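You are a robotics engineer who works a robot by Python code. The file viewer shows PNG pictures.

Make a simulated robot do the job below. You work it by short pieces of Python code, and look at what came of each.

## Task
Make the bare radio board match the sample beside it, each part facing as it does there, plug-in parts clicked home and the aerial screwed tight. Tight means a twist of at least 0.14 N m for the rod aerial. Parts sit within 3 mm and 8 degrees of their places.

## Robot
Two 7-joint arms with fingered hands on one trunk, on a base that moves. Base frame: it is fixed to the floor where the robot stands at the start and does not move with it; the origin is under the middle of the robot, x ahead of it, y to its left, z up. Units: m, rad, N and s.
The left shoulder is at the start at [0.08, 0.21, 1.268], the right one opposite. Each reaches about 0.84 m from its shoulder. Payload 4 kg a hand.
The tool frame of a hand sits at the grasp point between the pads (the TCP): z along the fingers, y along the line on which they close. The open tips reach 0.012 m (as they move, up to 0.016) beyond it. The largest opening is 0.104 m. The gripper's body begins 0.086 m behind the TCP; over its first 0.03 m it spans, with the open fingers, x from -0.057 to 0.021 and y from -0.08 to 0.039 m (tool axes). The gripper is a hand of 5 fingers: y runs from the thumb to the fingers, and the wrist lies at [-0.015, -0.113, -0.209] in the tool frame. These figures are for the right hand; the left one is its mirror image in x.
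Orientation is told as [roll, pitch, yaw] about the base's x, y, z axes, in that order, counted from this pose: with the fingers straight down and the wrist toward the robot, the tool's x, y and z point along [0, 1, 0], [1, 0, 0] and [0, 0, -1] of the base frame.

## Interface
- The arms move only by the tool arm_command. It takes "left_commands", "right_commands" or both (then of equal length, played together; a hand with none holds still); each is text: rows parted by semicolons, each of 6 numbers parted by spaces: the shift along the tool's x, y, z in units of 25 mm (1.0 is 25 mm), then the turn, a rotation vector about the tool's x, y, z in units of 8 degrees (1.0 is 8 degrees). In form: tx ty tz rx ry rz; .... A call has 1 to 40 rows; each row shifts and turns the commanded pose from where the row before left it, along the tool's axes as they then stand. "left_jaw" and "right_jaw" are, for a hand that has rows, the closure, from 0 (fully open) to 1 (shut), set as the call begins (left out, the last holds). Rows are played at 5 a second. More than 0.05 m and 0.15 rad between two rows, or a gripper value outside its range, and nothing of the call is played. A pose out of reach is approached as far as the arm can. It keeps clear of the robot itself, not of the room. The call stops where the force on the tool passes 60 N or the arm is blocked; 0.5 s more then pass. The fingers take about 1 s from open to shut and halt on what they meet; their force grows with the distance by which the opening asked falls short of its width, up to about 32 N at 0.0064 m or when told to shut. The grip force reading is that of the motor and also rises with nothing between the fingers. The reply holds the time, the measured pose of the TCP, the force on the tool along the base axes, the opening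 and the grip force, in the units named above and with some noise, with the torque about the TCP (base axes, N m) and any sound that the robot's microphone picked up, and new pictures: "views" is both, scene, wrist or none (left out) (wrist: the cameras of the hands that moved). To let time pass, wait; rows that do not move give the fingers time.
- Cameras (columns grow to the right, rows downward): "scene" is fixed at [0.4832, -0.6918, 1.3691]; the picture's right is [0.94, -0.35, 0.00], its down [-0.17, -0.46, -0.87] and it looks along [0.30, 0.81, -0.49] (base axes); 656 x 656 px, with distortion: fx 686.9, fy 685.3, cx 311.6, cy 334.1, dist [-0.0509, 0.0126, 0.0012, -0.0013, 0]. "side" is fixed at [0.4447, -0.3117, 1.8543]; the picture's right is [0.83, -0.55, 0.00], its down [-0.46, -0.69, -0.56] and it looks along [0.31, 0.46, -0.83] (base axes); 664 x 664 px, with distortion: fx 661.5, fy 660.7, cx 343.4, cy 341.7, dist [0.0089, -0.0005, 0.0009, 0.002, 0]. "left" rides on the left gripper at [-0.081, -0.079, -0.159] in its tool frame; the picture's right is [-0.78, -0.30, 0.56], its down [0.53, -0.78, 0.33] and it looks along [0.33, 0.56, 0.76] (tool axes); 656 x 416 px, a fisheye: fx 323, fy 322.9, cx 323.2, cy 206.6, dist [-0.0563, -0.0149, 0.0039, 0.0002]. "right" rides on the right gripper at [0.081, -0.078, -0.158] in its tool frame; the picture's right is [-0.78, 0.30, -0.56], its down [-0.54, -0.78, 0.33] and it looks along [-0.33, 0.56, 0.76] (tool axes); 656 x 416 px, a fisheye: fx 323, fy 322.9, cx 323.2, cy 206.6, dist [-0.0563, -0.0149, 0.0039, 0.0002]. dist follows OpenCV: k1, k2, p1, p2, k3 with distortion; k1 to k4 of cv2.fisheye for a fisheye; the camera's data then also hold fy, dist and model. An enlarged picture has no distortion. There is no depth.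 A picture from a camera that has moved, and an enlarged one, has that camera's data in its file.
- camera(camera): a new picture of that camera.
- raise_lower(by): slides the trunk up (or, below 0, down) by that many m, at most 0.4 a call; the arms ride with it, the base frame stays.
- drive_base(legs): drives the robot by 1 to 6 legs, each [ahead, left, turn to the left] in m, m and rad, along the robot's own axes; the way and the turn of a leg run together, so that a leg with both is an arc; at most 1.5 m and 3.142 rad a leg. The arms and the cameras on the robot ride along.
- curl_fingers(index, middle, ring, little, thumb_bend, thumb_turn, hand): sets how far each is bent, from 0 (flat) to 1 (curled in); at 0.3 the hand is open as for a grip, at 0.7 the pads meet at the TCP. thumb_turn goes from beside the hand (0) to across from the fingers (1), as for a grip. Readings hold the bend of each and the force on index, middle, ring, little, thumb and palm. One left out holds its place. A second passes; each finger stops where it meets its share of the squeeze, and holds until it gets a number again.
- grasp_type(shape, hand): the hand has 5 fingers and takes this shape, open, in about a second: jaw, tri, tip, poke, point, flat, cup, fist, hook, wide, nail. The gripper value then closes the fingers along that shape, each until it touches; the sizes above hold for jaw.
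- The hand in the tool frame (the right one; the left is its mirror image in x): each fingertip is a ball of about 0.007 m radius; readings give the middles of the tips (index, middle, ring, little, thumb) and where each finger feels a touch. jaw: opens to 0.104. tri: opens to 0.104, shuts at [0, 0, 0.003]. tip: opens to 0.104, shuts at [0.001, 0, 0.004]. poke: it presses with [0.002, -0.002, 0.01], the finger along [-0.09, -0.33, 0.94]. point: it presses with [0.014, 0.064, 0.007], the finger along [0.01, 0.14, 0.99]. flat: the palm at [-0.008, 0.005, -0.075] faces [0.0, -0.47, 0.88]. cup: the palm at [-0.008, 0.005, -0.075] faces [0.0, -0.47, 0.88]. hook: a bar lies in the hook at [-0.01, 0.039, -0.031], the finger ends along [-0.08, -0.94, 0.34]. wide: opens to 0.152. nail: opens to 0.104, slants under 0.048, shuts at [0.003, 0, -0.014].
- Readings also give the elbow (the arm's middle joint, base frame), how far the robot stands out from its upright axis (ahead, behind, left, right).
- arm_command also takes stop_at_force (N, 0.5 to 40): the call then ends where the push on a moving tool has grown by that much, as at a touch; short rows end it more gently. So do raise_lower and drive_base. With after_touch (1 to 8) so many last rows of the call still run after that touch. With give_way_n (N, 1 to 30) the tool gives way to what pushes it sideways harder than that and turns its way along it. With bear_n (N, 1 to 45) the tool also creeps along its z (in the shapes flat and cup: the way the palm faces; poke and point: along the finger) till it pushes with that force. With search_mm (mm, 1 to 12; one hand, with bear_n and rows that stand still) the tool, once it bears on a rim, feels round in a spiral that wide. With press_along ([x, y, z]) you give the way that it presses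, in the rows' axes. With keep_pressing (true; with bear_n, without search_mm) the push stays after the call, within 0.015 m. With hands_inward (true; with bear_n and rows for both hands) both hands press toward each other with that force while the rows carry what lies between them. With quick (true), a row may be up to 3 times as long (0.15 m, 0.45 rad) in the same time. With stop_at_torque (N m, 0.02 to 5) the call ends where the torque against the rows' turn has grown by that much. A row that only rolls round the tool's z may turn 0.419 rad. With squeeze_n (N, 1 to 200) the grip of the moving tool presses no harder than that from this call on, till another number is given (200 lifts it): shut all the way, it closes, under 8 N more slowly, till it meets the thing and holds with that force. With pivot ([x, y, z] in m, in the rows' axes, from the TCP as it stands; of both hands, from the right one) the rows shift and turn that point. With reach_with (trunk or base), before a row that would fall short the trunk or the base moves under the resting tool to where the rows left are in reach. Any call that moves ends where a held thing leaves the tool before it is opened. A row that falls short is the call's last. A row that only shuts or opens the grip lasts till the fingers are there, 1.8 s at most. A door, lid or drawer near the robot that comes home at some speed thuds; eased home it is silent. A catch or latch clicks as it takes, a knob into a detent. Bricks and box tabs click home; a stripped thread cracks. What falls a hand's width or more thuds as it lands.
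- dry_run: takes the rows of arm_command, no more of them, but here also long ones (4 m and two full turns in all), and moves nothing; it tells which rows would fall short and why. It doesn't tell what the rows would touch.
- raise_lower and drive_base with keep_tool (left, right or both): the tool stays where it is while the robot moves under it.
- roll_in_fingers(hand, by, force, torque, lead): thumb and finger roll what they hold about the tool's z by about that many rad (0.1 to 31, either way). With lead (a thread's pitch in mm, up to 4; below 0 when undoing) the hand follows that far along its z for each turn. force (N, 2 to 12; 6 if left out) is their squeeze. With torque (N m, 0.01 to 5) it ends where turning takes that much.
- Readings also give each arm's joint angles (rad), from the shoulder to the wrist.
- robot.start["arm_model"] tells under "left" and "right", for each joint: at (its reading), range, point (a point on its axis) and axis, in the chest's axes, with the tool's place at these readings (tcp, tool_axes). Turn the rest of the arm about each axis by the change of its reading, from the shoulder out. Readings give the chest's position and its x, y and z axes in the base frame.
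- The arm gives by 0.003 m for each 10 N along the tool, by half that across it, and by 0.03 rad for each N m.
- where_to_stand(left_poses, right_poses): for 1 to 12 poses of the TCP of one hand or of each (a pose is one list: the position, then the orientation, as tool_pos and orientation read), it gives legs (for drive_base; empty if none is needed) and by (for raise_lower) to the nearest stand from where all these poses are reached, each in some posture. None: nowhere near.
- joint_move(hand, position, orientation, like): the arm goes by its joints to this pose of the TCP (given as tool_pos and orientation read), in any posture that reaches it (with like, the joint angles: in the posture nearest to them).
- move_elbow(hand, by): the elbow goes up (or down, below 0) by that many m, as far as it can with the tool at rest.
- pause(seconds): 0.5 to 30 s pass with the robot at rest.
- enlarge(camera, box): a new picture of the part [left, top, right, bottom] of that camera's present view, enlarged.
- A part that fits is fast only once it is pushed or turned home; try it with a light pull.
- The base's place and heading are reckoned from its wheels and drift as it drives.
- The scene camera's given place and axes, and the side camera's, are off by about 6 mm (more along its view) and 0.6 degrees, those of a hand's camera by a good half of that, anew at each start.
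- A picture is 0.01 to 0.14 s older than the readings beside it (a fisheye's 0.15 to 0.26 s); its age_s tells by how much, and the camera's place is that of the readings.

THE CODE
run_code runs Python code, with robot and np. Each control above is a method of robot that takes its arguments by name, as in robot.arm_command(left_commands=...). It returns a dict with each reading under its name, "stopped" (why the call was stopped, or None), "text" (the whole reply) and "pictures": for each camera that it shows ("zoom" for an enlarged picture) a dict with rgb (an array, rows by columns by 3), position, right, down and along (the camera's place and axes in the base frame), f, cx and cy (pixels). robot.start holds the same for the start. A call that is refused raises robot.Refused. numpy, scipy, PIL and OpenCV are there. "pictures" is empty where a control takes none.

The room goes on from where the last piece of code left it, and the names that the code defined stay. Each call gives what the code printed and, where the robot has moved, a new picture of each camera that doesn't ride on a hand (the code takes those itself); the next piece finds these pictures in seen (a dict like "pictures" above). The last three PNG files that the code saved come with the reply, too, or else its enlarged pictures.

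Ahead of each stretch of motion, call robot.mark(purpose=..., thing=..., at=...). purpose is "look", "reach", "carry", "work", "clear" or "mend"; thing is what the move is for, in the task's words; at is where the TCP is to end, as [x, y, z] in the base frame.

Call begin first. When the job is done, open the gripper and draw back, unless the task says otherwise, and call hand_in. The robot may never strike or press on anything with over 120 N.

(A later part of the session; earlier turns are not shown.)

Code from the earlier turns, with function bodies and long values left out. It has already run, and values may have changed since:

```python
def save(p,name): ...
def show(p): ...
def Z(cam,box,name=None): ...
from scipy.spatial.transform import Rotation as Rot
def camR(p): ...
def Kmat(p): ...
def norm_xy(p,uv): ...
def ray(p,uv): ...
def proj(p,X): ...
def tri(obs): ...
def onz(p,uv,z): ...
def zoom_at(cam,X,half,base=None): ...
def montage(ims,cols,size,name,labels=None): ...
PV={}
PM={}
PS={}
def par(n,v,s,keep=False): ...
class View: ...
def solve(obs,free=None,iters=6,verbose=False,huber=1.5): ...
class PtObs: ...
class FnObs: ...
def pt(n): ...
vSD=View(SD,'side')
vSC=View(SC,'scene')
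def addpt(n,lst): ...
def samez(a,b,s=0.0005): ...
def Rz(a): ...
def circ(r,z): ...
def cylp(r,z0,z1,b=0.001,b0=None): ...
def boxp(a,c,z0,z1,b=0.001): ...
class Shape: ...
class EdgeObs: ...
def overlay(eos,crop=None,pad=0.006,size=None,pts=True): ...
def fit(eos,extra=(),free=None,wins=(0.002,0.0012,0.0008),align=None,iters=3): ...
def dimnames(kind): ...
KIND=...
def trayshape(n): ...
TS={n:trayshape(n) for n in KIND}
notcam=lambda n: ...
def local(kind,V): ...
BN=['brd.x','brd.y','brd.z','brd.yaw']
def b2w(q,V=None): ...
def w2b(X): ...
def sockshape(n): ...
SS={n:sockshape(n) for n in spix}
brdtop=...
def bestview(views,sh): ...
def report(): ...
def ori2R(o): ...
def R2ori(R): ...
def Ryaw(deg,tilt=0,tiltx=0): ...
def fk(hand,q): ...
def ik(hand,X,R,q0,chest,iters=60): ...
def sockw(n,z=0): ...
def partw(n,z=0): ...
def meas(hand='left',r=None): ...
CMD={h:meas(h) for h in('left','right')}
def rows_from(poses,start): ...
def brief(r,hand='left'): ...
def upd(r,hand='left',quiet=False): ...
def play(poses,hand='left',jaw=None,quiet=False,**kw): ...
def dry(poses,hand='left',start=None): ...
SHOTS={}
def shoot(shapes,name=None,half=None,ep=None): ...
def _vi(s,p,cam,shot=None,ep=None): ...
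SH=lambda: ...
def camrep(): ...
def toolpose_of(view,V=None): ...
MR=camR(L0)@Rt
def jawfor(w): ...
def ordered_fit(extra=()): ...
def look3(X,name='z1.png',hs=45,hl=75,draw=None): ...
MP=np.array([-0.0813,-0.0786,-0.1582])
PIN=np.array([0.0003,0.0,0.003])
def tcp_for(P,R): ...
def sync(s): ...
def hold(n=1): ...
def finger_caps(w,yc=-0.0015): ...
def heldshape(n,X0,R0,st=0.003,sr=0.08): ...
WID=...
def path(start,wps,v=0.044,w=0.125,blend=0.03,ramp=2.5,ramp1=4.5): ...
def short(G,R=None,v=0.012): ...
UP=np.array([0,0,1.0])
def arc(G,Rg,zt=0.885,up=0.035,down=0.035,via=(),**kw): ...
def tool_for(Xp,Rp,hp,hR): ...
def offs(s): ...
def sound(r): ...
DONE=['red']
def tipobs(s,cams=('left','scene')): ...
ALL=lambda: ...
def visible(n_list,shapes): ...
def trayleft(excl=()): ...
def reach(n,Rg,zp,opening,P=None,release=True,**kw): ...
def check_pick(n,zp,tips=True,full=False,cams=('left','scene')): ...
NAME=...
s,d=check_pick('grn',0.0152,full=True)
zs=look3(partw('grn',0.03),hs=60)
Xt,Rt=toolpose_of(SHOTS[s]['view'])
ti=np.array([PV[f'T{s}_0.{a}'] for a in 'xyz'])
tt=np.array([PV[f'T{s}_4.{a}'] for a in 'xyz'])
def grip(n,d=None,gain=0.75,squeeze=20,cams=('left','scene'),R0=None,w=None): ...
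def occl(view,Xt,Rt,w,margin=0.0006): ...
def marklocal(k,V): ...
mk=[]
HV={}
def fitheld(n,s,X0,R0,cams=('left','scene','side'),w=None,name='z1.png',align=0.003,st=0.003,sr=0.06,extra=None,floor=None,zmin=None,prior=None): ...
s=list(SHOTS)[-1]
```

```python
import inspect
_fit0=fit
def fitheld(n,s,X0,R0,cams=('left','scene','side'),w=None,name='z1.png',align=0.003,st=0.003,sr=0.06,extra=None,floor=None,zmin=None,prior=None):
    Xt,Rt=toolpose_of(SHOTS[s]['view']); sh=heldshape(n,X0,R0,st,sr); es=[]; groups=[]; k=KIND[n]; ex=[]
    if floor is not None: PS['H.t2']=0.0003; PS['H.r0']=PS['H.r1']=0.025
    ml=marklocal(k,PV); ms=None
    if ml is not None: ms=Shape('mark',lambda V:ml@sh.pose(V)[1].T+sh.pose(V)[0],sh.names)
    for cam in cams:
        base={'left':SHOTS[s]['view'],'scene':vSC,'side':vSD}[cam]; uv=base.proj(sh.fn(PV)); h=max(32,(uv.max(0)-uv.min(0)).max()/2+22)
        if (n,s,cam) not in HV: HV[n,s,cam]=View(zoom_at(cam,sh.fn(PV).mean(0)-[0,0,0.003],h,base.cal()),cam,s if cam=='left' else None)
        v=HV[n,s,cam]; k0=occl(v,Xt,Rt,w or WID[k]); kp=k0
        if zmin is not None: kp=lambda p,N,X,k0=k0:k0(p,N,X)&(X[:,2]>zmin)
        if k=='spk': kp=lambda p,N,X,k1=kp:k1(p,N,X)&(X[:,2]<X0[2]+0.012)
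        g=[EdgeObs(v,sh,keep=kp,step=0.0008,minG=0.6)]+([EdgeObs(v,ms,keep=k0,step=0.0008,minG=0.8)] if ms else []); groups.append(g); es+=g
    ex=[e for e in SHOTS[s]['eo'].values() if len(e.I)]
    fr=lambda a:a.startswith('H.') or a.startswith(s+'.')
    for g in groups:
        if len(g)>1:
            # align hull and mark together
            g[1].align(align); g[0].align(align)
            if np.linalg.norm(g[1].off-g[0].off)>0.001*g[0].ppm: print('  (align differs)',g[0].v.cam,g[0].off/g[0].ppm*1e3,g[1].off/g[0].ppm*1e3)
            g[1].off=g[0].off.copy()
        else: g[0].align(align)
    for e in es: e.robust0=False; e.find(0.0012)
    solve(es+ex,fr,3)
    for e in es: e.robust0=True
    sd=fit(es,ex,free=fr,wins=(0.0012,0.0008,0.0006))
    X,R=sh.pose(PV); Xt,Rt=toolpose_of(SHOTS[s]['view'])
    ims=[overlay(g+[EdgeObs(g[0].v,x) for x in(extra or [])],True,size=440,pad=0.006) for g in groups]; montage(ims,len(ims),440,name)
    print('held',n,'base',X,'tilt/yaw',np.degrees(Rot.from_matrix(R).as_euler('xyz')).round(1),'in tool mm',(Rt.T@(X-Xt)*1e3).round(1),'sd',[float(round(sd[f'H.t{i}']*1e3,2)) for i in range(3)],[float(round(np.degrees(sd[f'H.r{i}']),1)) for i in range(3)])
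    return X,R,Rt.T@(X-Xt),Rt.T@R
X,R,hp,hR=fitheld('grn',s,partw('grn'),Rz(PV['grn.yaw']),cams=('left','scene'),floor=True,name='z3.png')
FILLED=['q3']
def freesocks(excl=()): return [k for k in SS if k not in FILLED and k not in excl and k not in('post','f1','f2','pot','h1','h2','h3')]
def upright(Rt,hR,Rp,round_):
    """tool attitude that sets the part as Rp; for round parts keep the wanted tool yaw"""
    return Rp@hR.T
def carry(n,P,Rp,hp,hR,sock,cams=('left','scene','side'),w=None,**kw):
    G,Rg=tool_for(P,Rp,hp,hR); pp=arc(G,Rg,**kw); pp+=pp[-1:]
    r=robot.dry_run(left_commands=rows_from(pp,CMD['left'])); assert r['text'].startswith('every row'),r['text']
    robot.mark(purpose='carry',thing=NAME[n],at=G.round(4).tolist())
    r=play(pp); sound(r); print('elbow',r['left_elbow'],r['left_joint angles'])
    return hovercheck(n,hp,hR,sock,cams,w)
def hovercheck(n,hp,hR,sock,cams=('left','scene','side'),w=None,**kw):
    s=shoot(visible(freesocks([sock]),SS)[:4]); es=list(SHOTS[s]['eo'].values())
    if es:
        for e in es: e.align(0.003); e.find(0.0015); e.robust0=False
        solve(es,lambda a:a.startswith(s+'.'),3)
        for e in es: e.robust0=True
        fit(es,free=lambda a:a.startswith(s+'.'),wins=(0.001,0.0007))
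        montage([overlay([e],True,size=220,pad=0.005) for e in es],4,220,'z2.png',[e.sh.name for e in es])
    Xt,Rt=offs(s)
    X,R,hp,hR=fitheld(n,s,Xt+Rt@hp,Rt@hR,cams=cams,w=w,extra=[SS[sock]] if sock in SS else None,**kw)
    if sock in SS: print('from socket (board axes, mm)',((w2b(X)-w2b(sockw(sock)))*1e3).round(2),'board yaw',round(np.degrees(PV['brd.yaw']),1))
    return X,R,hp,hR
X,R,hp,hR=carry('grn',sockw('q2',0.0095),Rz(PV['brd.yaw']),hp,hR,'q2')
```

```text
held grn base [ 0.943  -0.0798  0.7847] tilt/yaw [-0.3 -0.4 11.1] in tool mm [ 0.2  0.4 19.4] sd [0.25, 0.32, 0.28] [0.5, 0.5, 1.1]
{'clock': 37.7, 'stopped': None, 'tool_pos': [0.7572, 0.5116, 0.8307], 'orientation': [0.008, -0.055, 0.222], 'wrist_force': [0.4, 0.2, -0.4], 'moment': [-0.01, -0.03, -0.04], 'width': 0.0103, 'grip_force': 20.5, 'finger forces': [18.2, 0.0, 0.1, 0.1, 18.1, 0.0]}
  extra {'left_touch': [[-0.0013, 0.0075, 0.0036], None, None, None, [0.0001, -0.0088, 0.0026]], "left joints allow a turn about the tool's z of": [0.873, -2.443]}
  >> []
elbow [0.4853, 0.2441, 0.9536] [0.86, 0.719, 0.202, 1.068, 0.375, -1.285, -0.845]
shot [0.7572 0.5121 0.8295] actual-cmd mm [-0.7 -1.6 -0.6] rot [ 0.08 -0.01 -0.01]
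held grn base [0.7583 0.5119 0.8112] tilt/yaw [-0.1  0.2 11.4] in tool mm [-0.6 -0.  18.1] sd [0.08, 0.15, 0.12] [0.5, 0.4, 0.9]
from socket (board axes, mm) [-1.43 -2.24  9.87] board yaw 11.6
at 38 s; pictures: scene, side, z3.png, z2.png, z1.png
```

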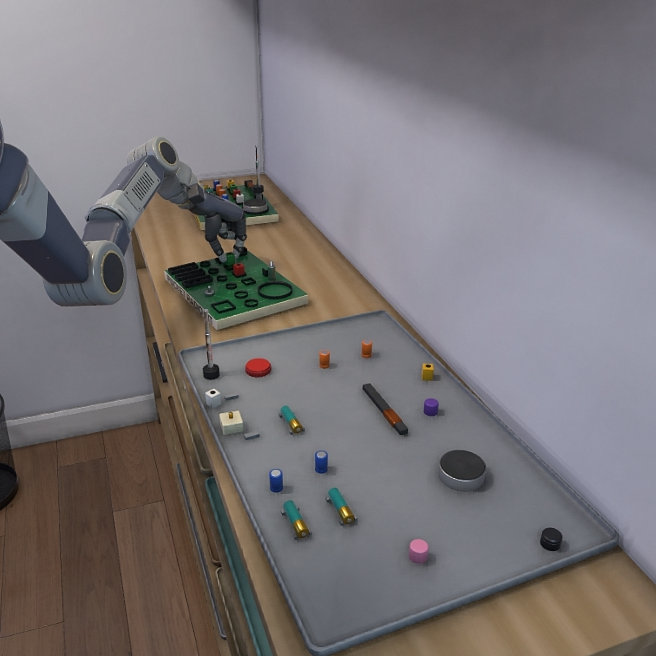

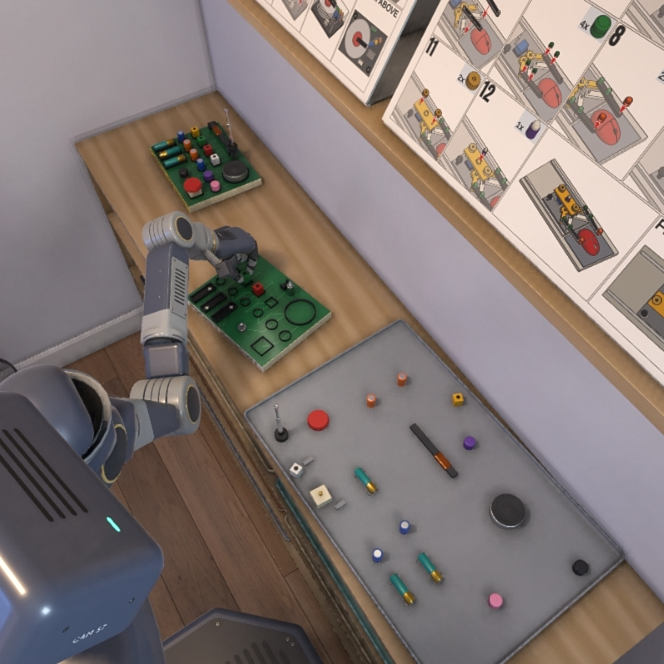

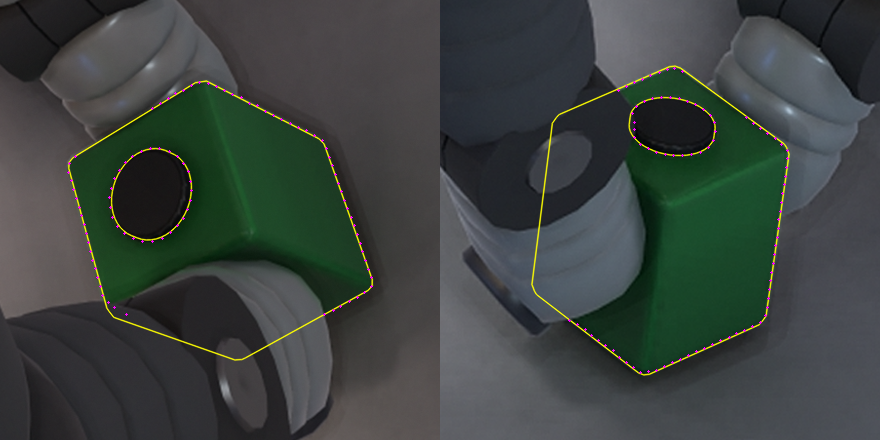

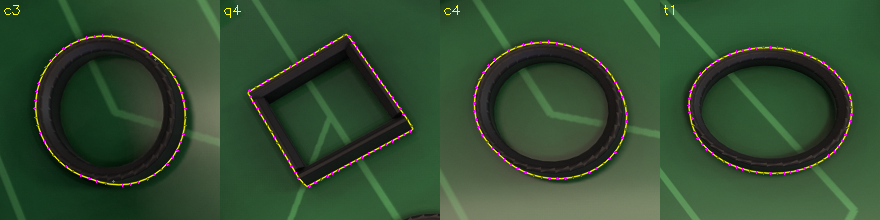

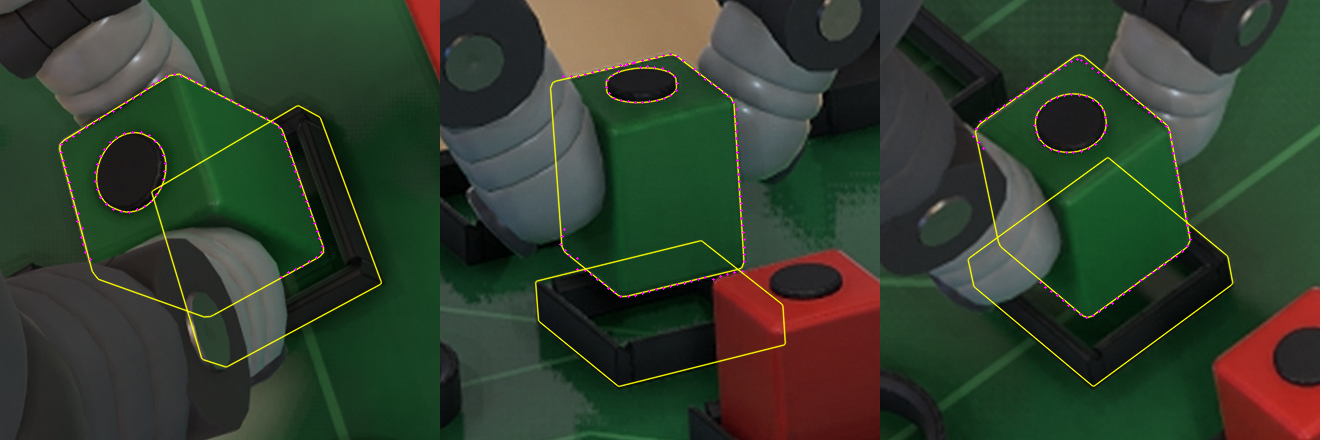

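```python
def press(n,X,R,P,Rp=None,over=0.008,fmax=18,gain=0.9,pull=True,rim=0.005):
    """X,R: held part's base now; P: its seat"""
    A,RA=CMD['left']; Xt,Rt=toolpose_of(SHOTS[list(SHOTS)[-1]]['view'])
    if Rp is None:
        ax=np.cross(R[:,2],UP); Q=Rot.from_rotvec(ax).as_matrix()
    else: Q=Rp@R.T
    Q=Rot.from_rotvec(Rot.from_matrix(Q).as_rotvec()*0.8).as_matrix()
    d=np.array(P)-X; h=-d[2]; A2=X+Q@(A-X)+np.r_[gain*d[:2],0]; R2=Q@RA; free=max(h-rim-0.001,0)
    ds=[free*0.3,free*0.7,free]+list(np.arange(free+0.002,h+over+0.001,0.002))
    robot.mark(purpose='work',thing=NAME[n],at=(A2-UP*h).round(4).tolist())
    r=play([(A2-UP*x,R2) for x in ds],stop_at_force=fmax); sound(r)
    print('seat z expected',round(Xt[2]-h,4),'now',r['left_tool_pos'][2])
    if pull and 'snap' in str(r.get('heard','')): tug(A2-UP*h,R2)
    return r
def tug(seat,R2,up=0.0022):
    A,RA=CMD['left']; T=seat+UP*up
    r=play([(A+(T-A)*f,R2) for f in(0.5,0.9,1,1,1)],quiet=True); print('PULL mean force',r.get('left_mean force'),r['left_tool_pos'],r.get('heard')); return r
r=press('grn',X,R,sockw('q2'),Rz(PV['brd.yaw']))
def look2(X,hs=30,name='z1.png'):
    out=[zoom_at('scene',X,hs,vSC.cal()),zoom_at('side',X,hs,vSD.cal())]; montage([o['rgb'] for o in out],2,500,name); return out
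o=look2(sockw('q2',0.012))
```

```text
{'clock': 39.9, 'stopped': None, 'tool_pos': [0.7582, 0.5151, 0.819], 'orientation': [0.012, -0.064, 0.225], 'wrist_force': [-1.1, -1.2, 9.0], 'moment': [-0.03, 0.06, -0.02], 'width': 0.0103, 'grip_force': 20.4, 'finger forces': [19.2, 0.1, 0.0, 0.0, 20.9, 0.0]}
  extra {'left_touch': [[-0.0003, 0.008, 0.0042], None, None, None, [-0.0008, -0.0073, 0.0038]], "left joints allow a turn about the tool's z of": [0.873, -2.269], 'heard': 'snap'}
  >> ['heard: snap']
seat z expected 0.8193 now 0.819
PULL mean force [0.36, -1.75, -4.5] [0.7574, 0.5144, 0.8203] None
at 41 s; pictures: scene, side, z1.png
```

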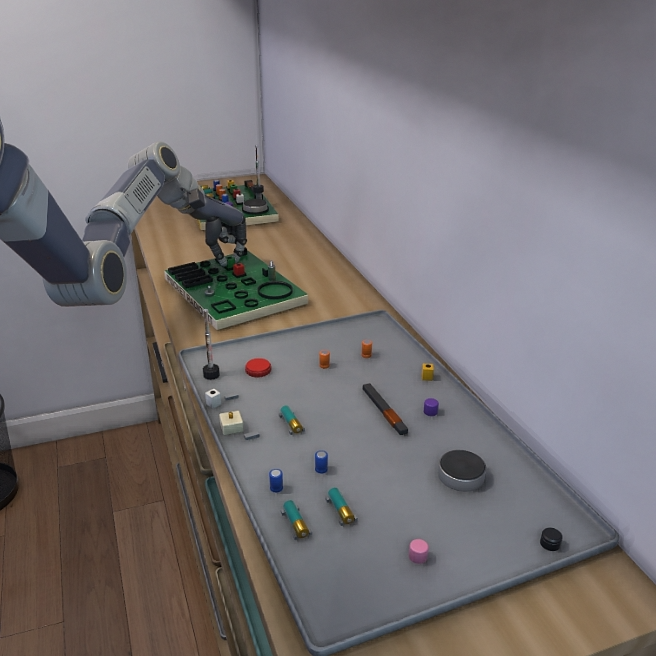

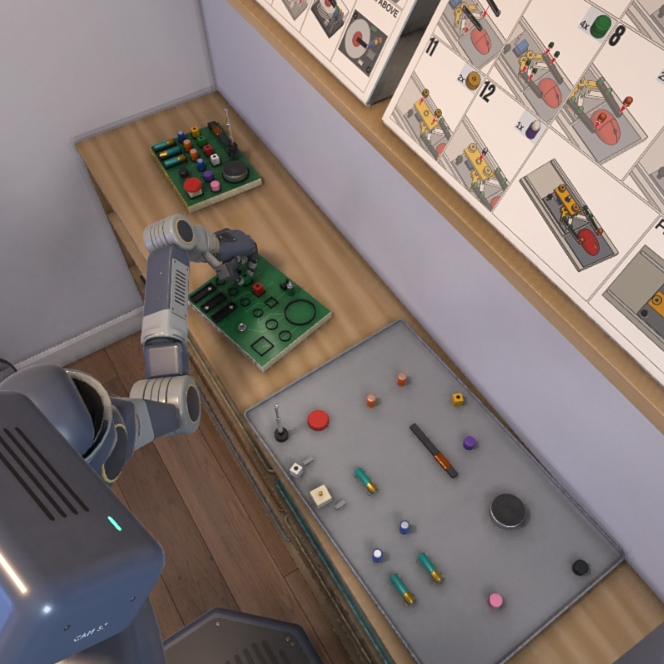

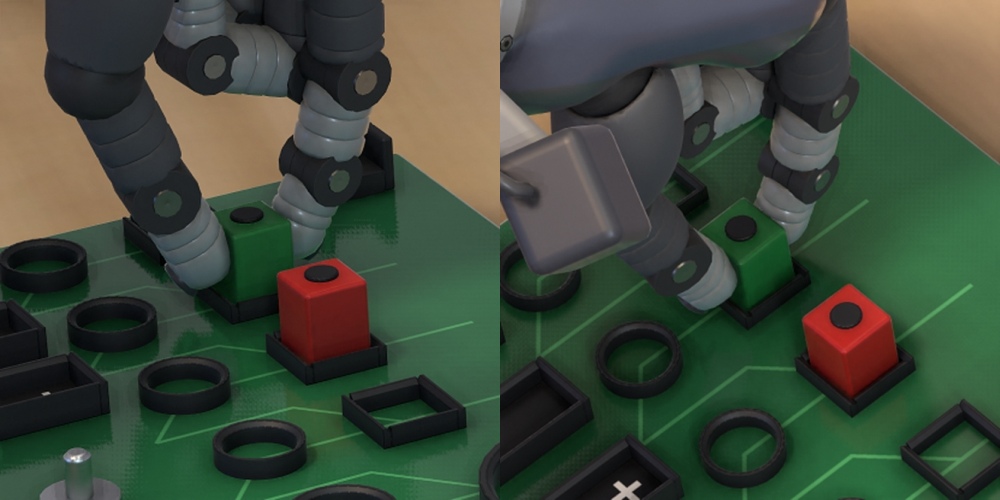

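```python
DONE.append('grn'); FILLED.append('q2')
Xt,Rt=toolpose_of(SHOTS['S7']['view']); cz=View(zs[1],'side').cal()
def ontool(c,uv,z):
    o,d=ray(c,uv); o=Rt.T@(o-Xt); d=Rt.T@d; return o+d*(z-o[2])/d[2]
k=664/560
for nm,uv,z in[('little kn',(812,68),-0.085),('hypothenar',(752,125),-0.11),('mid kn',(880,80),-0.085),('index kn',(978,170),-0.085),('index side',(945,225),-0.09),('cam a',(1008,405),-0.17),('cam b',(1045,500),-0.17),('cam c',(988,516),-0.17),('cam d',(948,425),-0.17)]:
    print(nm,ontool(cz,((uv[0]-560)*k,uv[1]*k),z))
def hand_spheres(w):
    S=[finger_caps(w,0)]
    def cap(a,b,r,n=6): S.append(np.array([np.r_[np.array(a)*(1-t)+np.array(b)*t,r] for t in np.linspace(0,1,n)]))
    for x,y,z in[(0.009,0.028,-0.030),(0.026,0.026,-0.036),(0.041,0.020,-0.045)]:
        cap((x,y,z),(x,0.0,z),0.0095); cap((x,y,z),(x+0.003,y,-0.08),0.0095); cap((x,0,z),(x,-0.006,z-0.02),0.008)
    for x in(-0.012,0.005,0.025,0.046): cap((x,0.028-max(x,0)*0.15,-0.085),(x*0.6+0.006,-0.04,-0.125),0.0135)
    cap((0.015,-0.05,-0.135),(0.015,-0.085,-0.18),0.04); cap((0.015,-0.113,-0.209),(0.015,-0.113,-0.21),0.058,2)
    cap((-0.085,-0.083,-0.165),(-0.085,-0.083,-0.166),0.026,2); cap((-0.07,-0.08,-0.17),(-0.02,-0.08,-0.175),0.01)
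    return np.vstack(S)
def clear(poses,w,aerial=True):
    S=hand_spheres(w); wall=1; ae=1
    for X,R in poses:
        C=S[:,:3]@R.T+X; wall=min(wall,np.min(0.9955+0.021*C[:,1]-C[:,0]-S[:,3]))
        a=partw('nut'); dz=np.maximum(C[:,2]-(a[2]+0.113),0); ae=min(ae,np.min(np.hypot(np.hypot(C[:,0]-a[0],C[:,1]-a[1]),dz)-S[:,3]-0.004))
    return 'wall %.0f mm, aerial %.0f mm'%(wall*1e3,ae*1e3)
y0=np.degrees(PV['yel.yaw'])
for yaw,t in[(y0,0),(y0+90,0),(y0+90,-8),(y0+90,-12)]:
    R=Ryaw(yaw,t,-3); print(yaw,t,clear([(tcp_for(partw('yel',0.015),R),R)],0.027))
y0=np.degrees(PV['wht.yaw'])
for yaw,t in[(y0,0),(y0,15),(y0-90,0),(y0+90,0)]:
    R=Ryaw(yaw,t,-3); print(yaw,t,clear([(tcp_for(partw('wht',0.015+dz),R),R) for dz in(0,0.03,0.06)],0.027))
Rg=Ryaw(np.degrees(PV['yel.yaw'])+90,-10,-3); G=tcp_for(partw('yel',0.0152),Rg)
pp=arc(G,Rg,via=[((0.78,0.45,0.885),None),((0.92,0.11,0.875),None)]); print(len(pp),clear(pp,0.027)); dry(pp)
```

```text
little kn [ 0.0497  0.0249 -0.085 ]
hypothenar [ 0.0474 -0.0184 -0.11  ]
mid kn [ 0.0295  0.0372 -0.085 ]
index kn [-0.0156  0.032  -0.085 ]
index side [-0.0198  0.0053 -0.09  ]
cam a [-0.0765 -0.0679 -0.17  ]
cam b [-0.1016 -0.0848 -0.17  ]
cam c [-0.0921 -0.1003 -0.17  ]
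cam d [-0.067  -0.0853 -0.17  ]
-25.152136843428845 0 wall 4 mm, aerial 169 mm
64.84786315657115 0 wall -16 mm, aerial 265 mm
64.84786315657115 -8 wall 7 mm, aerial 252 mm
64.84786315657115 -12 wall 18 mm, aerial 242 mm
22.44092500977779 0 wall 325 mm, aerial 13 mm
22.44092500977779 15 wall 320 mm, aerial 31 mm
-67.55907499022221 0 wall 307 mm, aerial 2 mm
112.44092500977779 0 wall 228 mm, aerial 32 mm
17 wall 12 mm, aerial 143 mm
every row is in reach
left fingertips at the last pose, as now bent (base frame): [[0.951, 0.067, 0.799], [0.926, 0.061, 0.859], [0.909, 0.066, 0.862], [0.897, 0.07, 0.865], [0.941, 0.046, 0.799]]
at 41 s; pictures: scene, side
```

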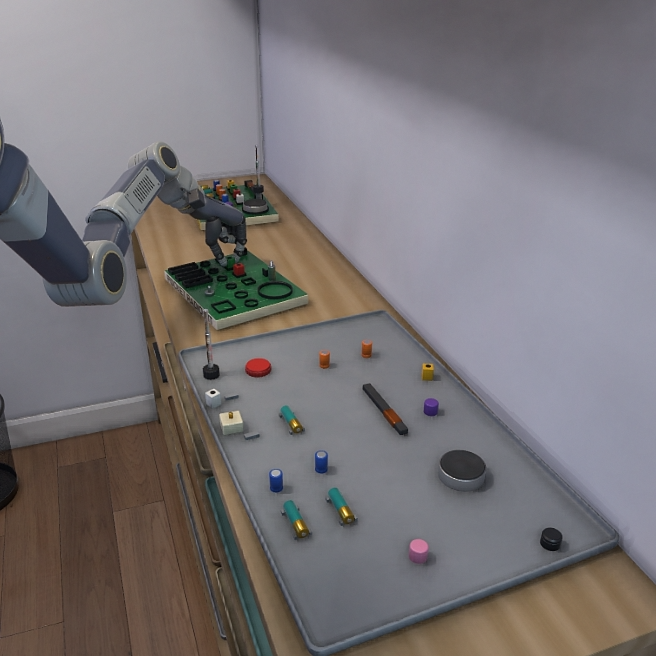

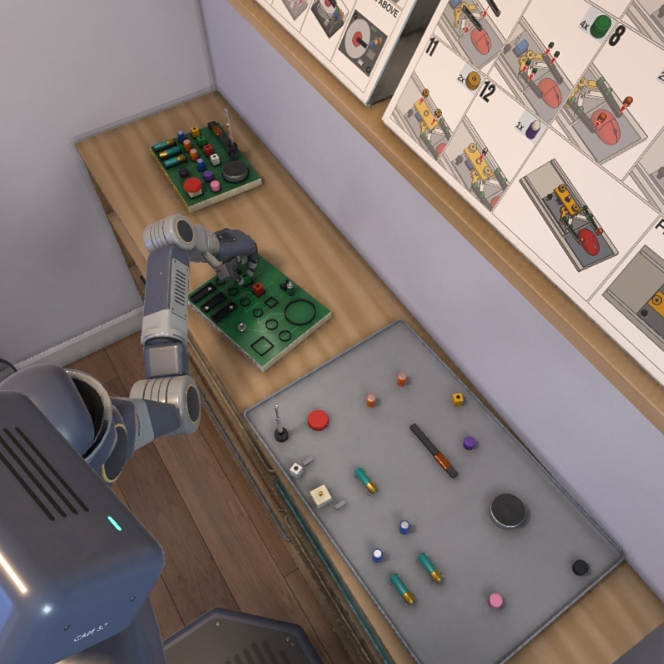

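```python
def tug(seat,R2,up=0.0012):
    A,RA=CMD['left']; T=seat+UP*up
    r=play([(A+(T-A)*f,R2) for f in(0.5,0.9,1,1,1)],quiet=True); print('PULL mean force',r.get('left_mean force'),r['left_tool_pos'],r.get('heard')); return r
Rg=Ryaw(np.degrees(PV['yel.yaw'])+90,-12,-3)
r=reach('yel',Rg,0.0152,0.028,via=[((0.78,0.45,0.885),None),((0.92,0.11,0.875),None)])
s,d=check_pick('yel',0.0152,full=True,cams=('left',)); camrep()
print('part minus commanded pinch',(CMD['left'][1].T@(partw('yel',0.0152)-CMD['left'][0])-PIN)*1e3)
```

```text
{'clock': 47.0, 'stopped': None, 'tool_pos': [0.9464, 0.0575, 0.8026], 'orientation': [-0.209, -0.049, 1.133], 'wrist_force': [0.6, 0.6, -1.3], 'moment': [0.03, -0.01, 0.02], 'width': 0.0264, 'grip_force': 0.1, 'finger forces': [0.0, 0.1, 0.1, 0.0, 0.0, 0.1]}
  extra {"left joints allow a turn about the tool's z of": [2.793, -0.698], 'heard': 'pop'}
  >> ['heard: pop']
elbow [0.5533, 0.0604, 0.9651] [-0.264, 0.777, -0.047, 0.846, -0.644, -1.356, 1.555] tips [-0.0009, 0.0206, 0.0034] [-0.0003, -0.0224, 0.0033]
shot [0.9455 0.0565 0.8026] actual-cmd mm [ 0.1 -1.7 -0.1] rot [-0.13  0.29 -0.02]
part minus pinch, tool mm [ 1.5  1.3 -1.3]
side [ 8.7527 -0.4866 -8.0367] [-0.1943  0.2055 -0.3829]
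scene [2.387  2.1166 5.0149] [ 0.6022  0.383  -0.0935]
left [-1.7956  1.8857  2.9841] [ 0.0729  0.0646 -0.1521]
S0 [ 0.9386 -0.2785  0.8603] [ 0.0526 -0.0528  0.0225]
S1 [-0.6825 -0.0374 -0.6834] [ 0.0426  0.0221 -0.033 ]
S2 [-1.1061  0.4831 -0.4399] [0.003  0.1    0.0053]
S3 [-0.4648 -0.8003 -0.4827] [-0.0717  0.0358  0.0378]
S4 [-0.4941  0.86    0.5375] [ 0.0081  0.0417 -0.0925]
S5 [0. 0. 0.] [0. 0. 0.]
S6 [ 1.4437 -1.041   0.5881] [-0.0445 -0.0801  0.0421]
S7 [ 0.1294  0.0234 -0.0346] [-0.0011 -0.0546 -0.0214]
S8 [ 0.7691 -1.048   0.4908] [-0.0932 -0.0587  0.0047]
S9 [ 0.2264 -0.0115  0.245 ] [ 0.0022 -0.002   0.0157]
S10 [ 0.6801  1.1482 -0.062 ] [ 0.1092 -0.0559  0.0064]
part minus commanded pinch [ 0.7176 -0.2317 -1.0484]
at 47 s; pictures: scene, side, z2.png
```

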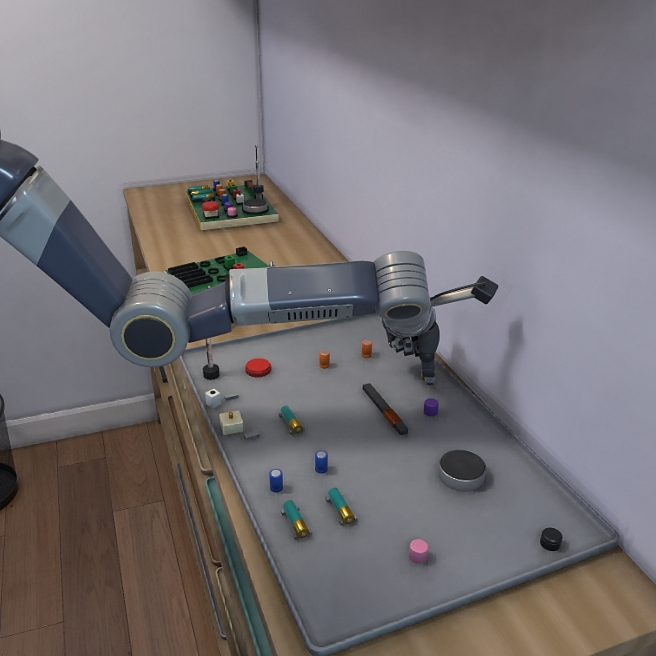

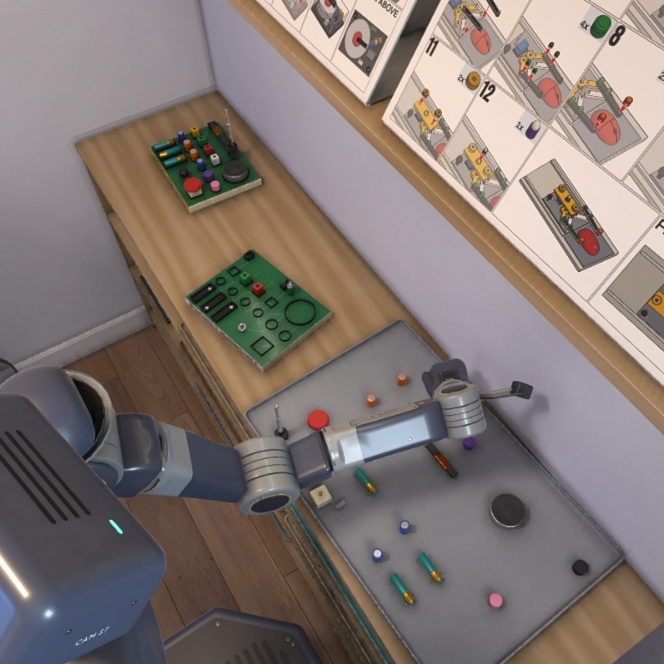

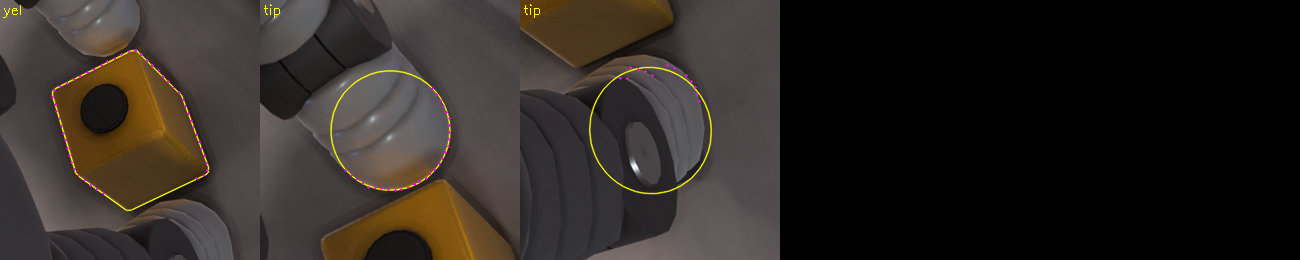

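```python
def seatedshape(n,sock,dz=0): return Shape(n,lambda V:b2w(local(KIND[n],V)+[V['s_'+sock+'.x'],V['s_'+sock+'.y'],dz],V),[])
X=sockw('q2',0.012)
o=[zoom_at('scene',X,30,vSC.cal()),zoom_at('side',X,30,vSD.cal())]
ims=[x['rgb'] for x in o]
for x,cam in zip(o,['scene','side']):
    v=View(x,cam); ims.append(overlay([EdgeObs(v,seatedshape('grn','q2')),EdgeObs(v,seatedshape('red','q3')),EdgeObs(v,SS['q1']),EdgeObs(v,SS['c2'])]))
montage(ims,2,600,'z1.png')
```

```text
at 47 s; pictures: z1.png
```

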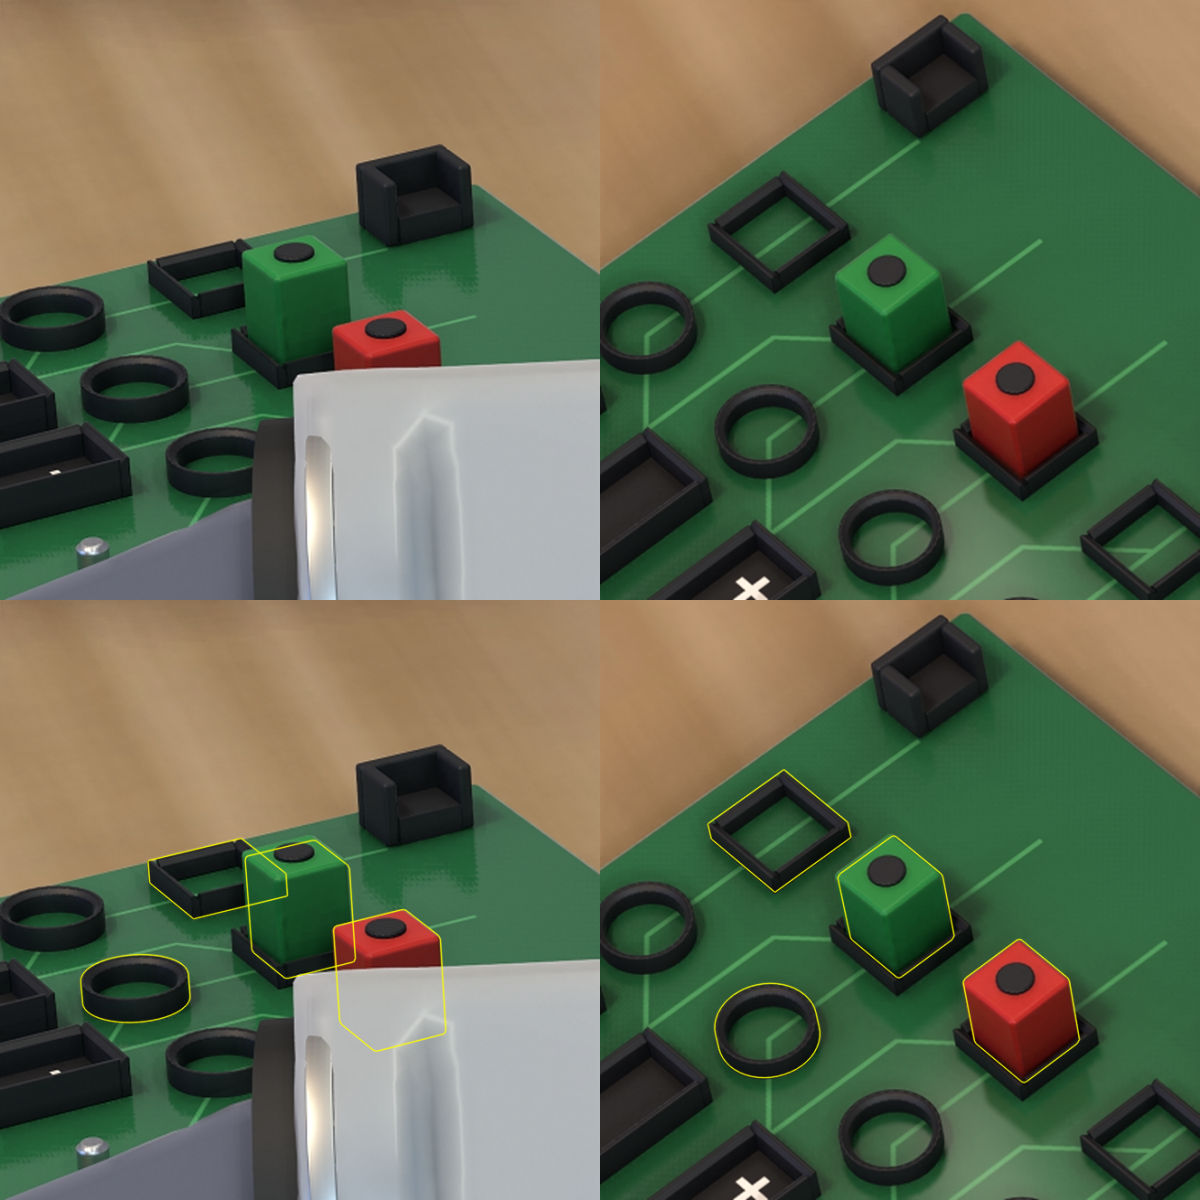

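```python
def grip(n,d=None,gain=0.75,squeeze=20,cams=('left','scene'),R0=None,w=None,X0=None,floor=True):
    if d is not None:
        A,RA=CMD['left']; dd=RA@np.array([d[0],d[1]*0.6,0]); dd[2]=0
        play([(A+gain*dd,RA)],quiet=True)
    r=play(hold(),jaw=1.0,squeeze_n=squeeze); sound(r)
    s=shoot(visible(trayleft([n]),TS)[:2]); es=list(SHOTS[s]['eo'].values())
    if es: fit(es,free=lambda a:a.startswith(s+'.'),align=0.003)
    X,R,hp,hR=fitheld(n,s,partw(n) if X0 is None else X0,Rz(PV[n+'.yaw']) if R0 is None else R0,cams=cams,w=w,floor=floor,name='z3.png',st=0.002)
    offs(s)
    return hp,hR
def trackboard(socks=None,cams=('scene','side'),name=None):
    """refit the board's place from the fixed cameras"""
    old=np.array([PV[a] for a in BN]); es=[]
    for a,sg in(('brd.x',0.002),('brd.y',0.002),('brd.yaw',0.02)): PM[a]=PV[a]; PS[a]=sg
    vs=[]
    for cam in cams:
        base={'scene':vSC,'side':vSD}[cam]
        for q in[(0.04,-0.06,0),(-0.045,-0.055,0)]:
            v=View(zoom_at(cam,b2w(q),50,base.cal()),cam); g=[EdgeObs(v,brdtop,step=0.003)]+[EdgeObs(v,SS[k]) for k in freesocks() if k in('t1','t2','sp','tu','c4','q4')]
            es+=g; vs.append(g)
    fit(es,free=['brd.x','brd.y','brd.yaw'],wins=(0.0015,0.001,0.0006))
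    new=np.array([PV[a] for a in BN]); print('board moved mm/deg',((new-old)[:2]*1e3).round(2),round(np.degrees(new[3]-old[3]),2))
    if name: montage([overlay(g) for g in vs],2,560,name)
hp,hR=grip('yel',cams=('left',))
trackboard(cams=('side',))
Rp=Rz(PV['brd.yaw']-np.pi/2)
print(R2ori(Rp@hR.T))
```

```text
{'clock': 48.1, 'stopped': None, 'tool_pos': [0.9466, 0.0575, 0.8026], 'orientation': [-0.209, -0.049, 1.133], 'wrist_force': [0.0, 0.5, 0.6], 'moment': [0.0, -0.01, 0.01], 'width': 0.0108, 'grip_force': 19.8, 'finger forces': [14.6, 0.0, 0.0, 0.0, 14.5, 0.0]}
  extra {'left_mean force': [0.27, -0.18, 0.21], 'left_touch': [[-0.0007, 0.0059, 0.0042], None, None, None, [-0.0006, -0.0101, 0.0028]], 'right_mean force': [-0.04, -0.04, -0.04], "left joints allow a turn about the tool's z of": [2.793, -0.698]}
  >> []
held yel base [0.9444 0.0569 0.7855] tilt/yaw [ -0.1  -0.  -28. ] in tool mm [ 4.7 -2.8 17.5] sd [0.75, 0.85, 0.3] [1.0, 0.6, 1.2]
shot [0.9461 0.0582 0.8036] actual-cmd mm [ 0.8 -0.   0.8] rot [-0.01  0.25 -0.04]
board moved mm/deg [-0.18 -0.21] -0.03
[-0.2055 -0.0526  0.2506]
at 48 s; pictures: scene, side, z3.png
```

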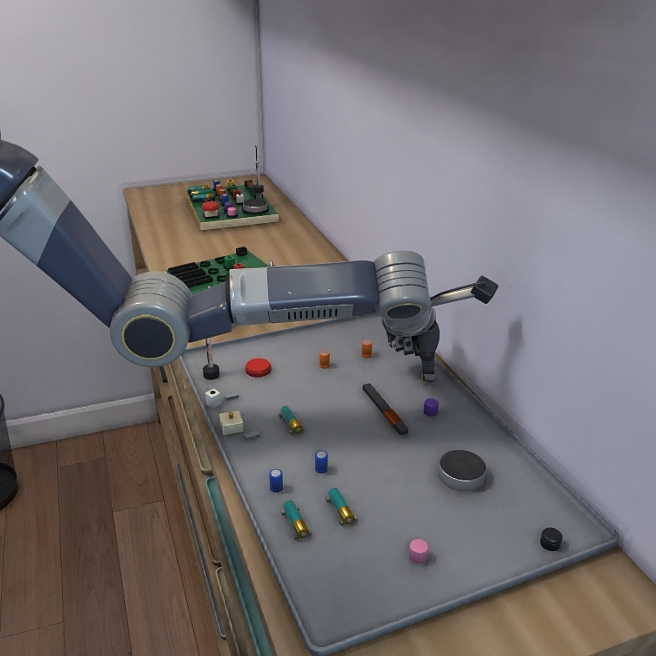

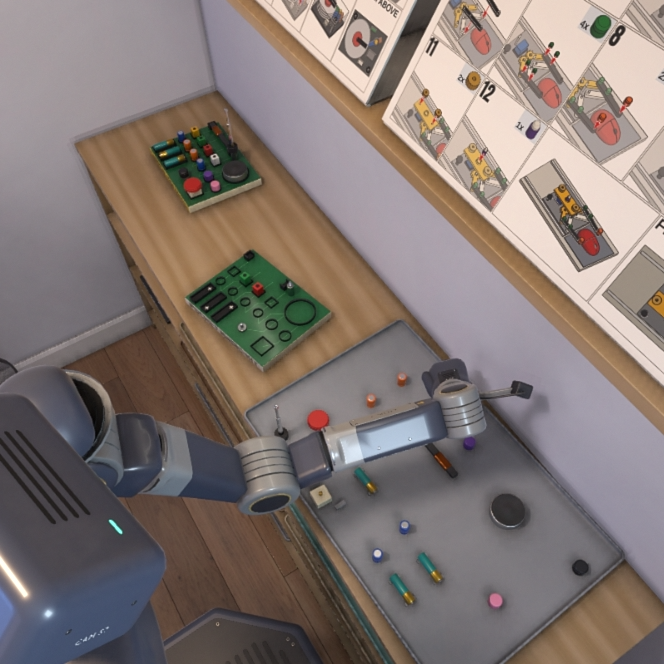

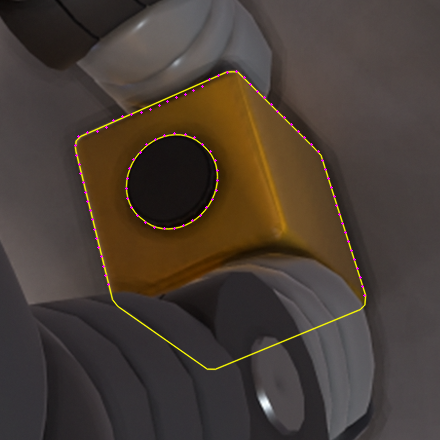

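```python
Rp=Rz(PV['brd.yaw']-np.pi/2); RA=CMD['left'][1]
via=[((0.91,0.11,0.878),RA),((0.77,0.49,0.885),None)]
G,Rg=tool_for(sockw('q1',0.0095),Rp,hp,hR); print(clear(arc(G,Rg,via=via),0.016))
X,R,hp,hR=carry('yel',sockw('q1',0.0095),Rp,hp,hR,'q1',via=via)
```

```text
wall 18 mm, aerial 139 mm
{'clock': 52.8, 'stopped': None, 'tool_pos': [0.7503, 0.5498, 0.83], 'orientation': [-0.208, -0.055, 0.256], 'wrist_force': [-0.2, 0.1, -0.7], 'moment': [0.03, -0.04, -0.02], 'width': 0.0088, 'grip_force': 19.7, 'finger forces': [19.3, 0.1, 0.0, 0.0, 19.3, 0.0]}
  extra {'left_touch': [[-0.0016, 0.0071, 0.0042], None, None, None, [-0.0011, -0.0096, 0.0025]], "left joints allow a turn about the tool's z of": [0.349, -2.094]}
  >> []
elbow [0.4977, 0.2975, 1.0018] [0.976, 0.937, 0.295, 0.681, 0.443, -1.316, -0.92]
shot [0.7504 0.551  0.8296] actual-cmd mm [-1.7 -0.7 -0.2] rot [-0.   -0.25  0.32]
held yel base [0.7497 0.55   0.8124] tilt/yaw [  1.   -1.3 -78.6] in tool mm [ 2.9 -2.2 15.7] sd [0.08, 0.15, 0.12] [0.5, 0.5, 0.9]
from socket (board axes, mm) [-0.83 -2.06 10.26] board yaw 11.6
at 53 s; pictures: scene, side, z2.png, z1.png
```

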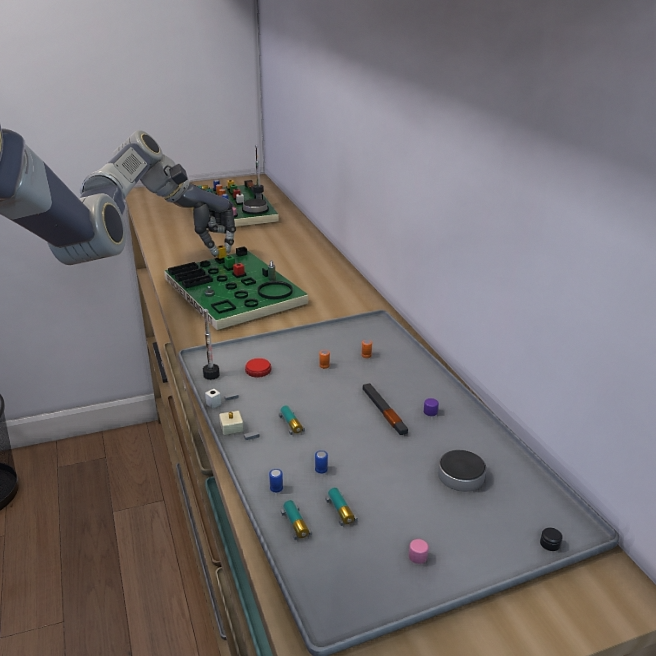

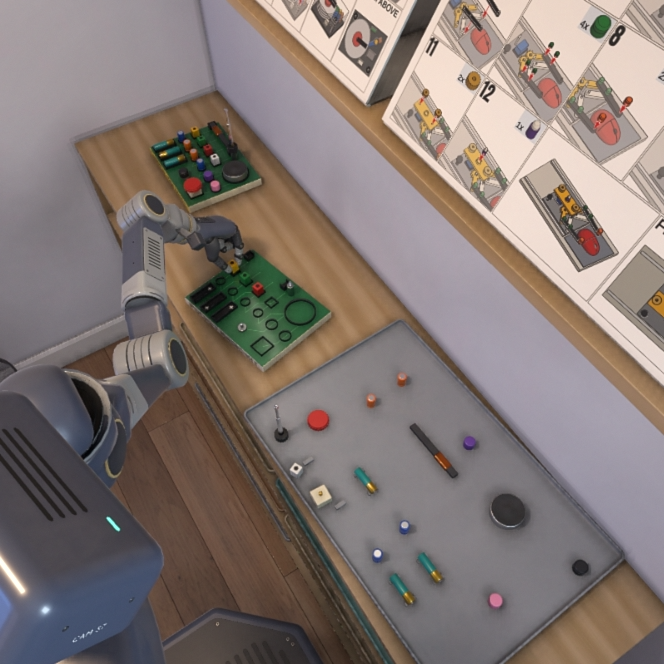

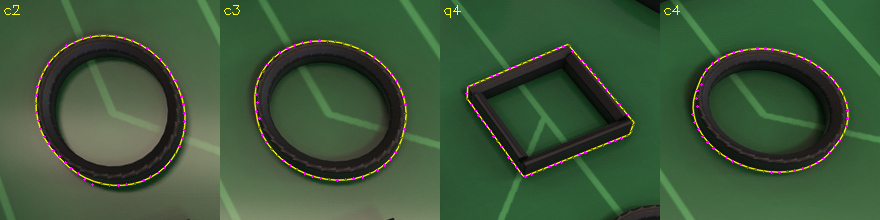

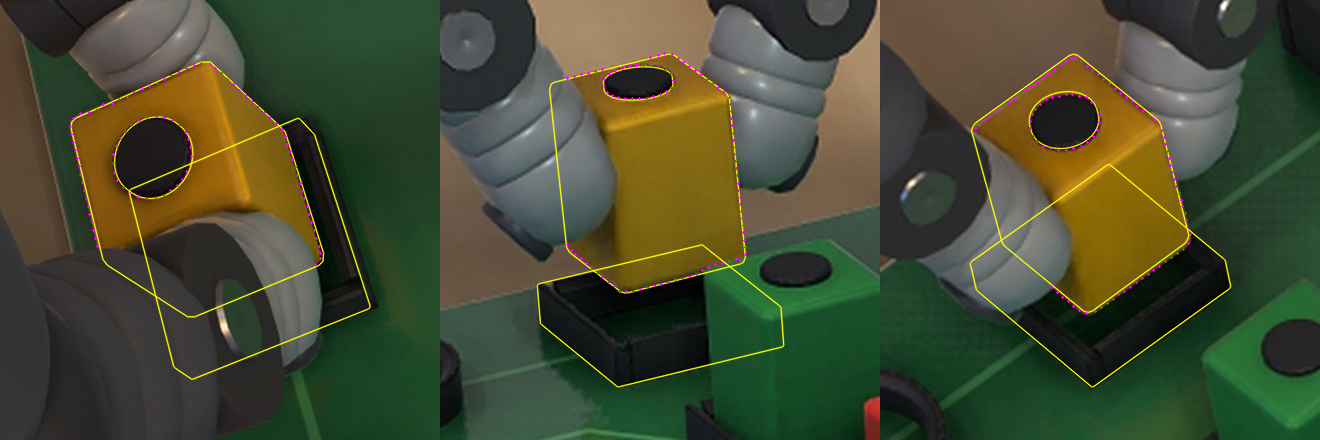

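```python
def release(w=0.027,relax=0.0015):
    A,RA=CMD['left']
    r=play([(A-UP*relax,RA)]*2,jaw=jawfor(w),quiet=True); print('released',r['left_width'],r['left_finger forces'],r['left_wrist_force'],r.get('heard'),r['clock']); return r
r=press('yel',X,R,sockw('q1'),Rp)
if 'snap' in str(r.get('heard')):
    robot.mark(purpose='clear',thing='yellow can',at=CMD['left'][0].round(4).tolist()); release()
o=look2(sockw('q1',0.012))
```

```text
{'clock': 55.0, 'stopped': None, 'tool_pos': [0.7522, 0.5527, 0.8184], 'orientation': [-0.186, -0.046, 0.256], 'wrist_force': [-1.2, -1.6, 10.5], 'moment': [-0.04, 0.04, -0.05], 'width': 0.0092, 'grip_force': 20.3, 'finger forces': [21.0, 0.0, 0.0, 0.0, 22.2, 0.1]}
  extra {'left_touch': [[-0.0023, 0.0069, 0.0035], None, None, None, [-0.0014, -0.009, 0.0026]], "left joints allow a turn about the tool's z of": [0.349, -1.92], 'heard': 'snap'}
  >> ['heard: snap']
seat z expected 0.8182 now 0.8184
PULL mean force [0.2, -0.58, -0.36] [0.7512, 0.5525, 0.8199] None
released 0.0172 [0.0, 0.0, 0.0, 0.1, 0.1, 0.0] [-0.4, 0.4, 1.1] pop 57.1
at 57 s; pictures: scene, side, z1.png
```

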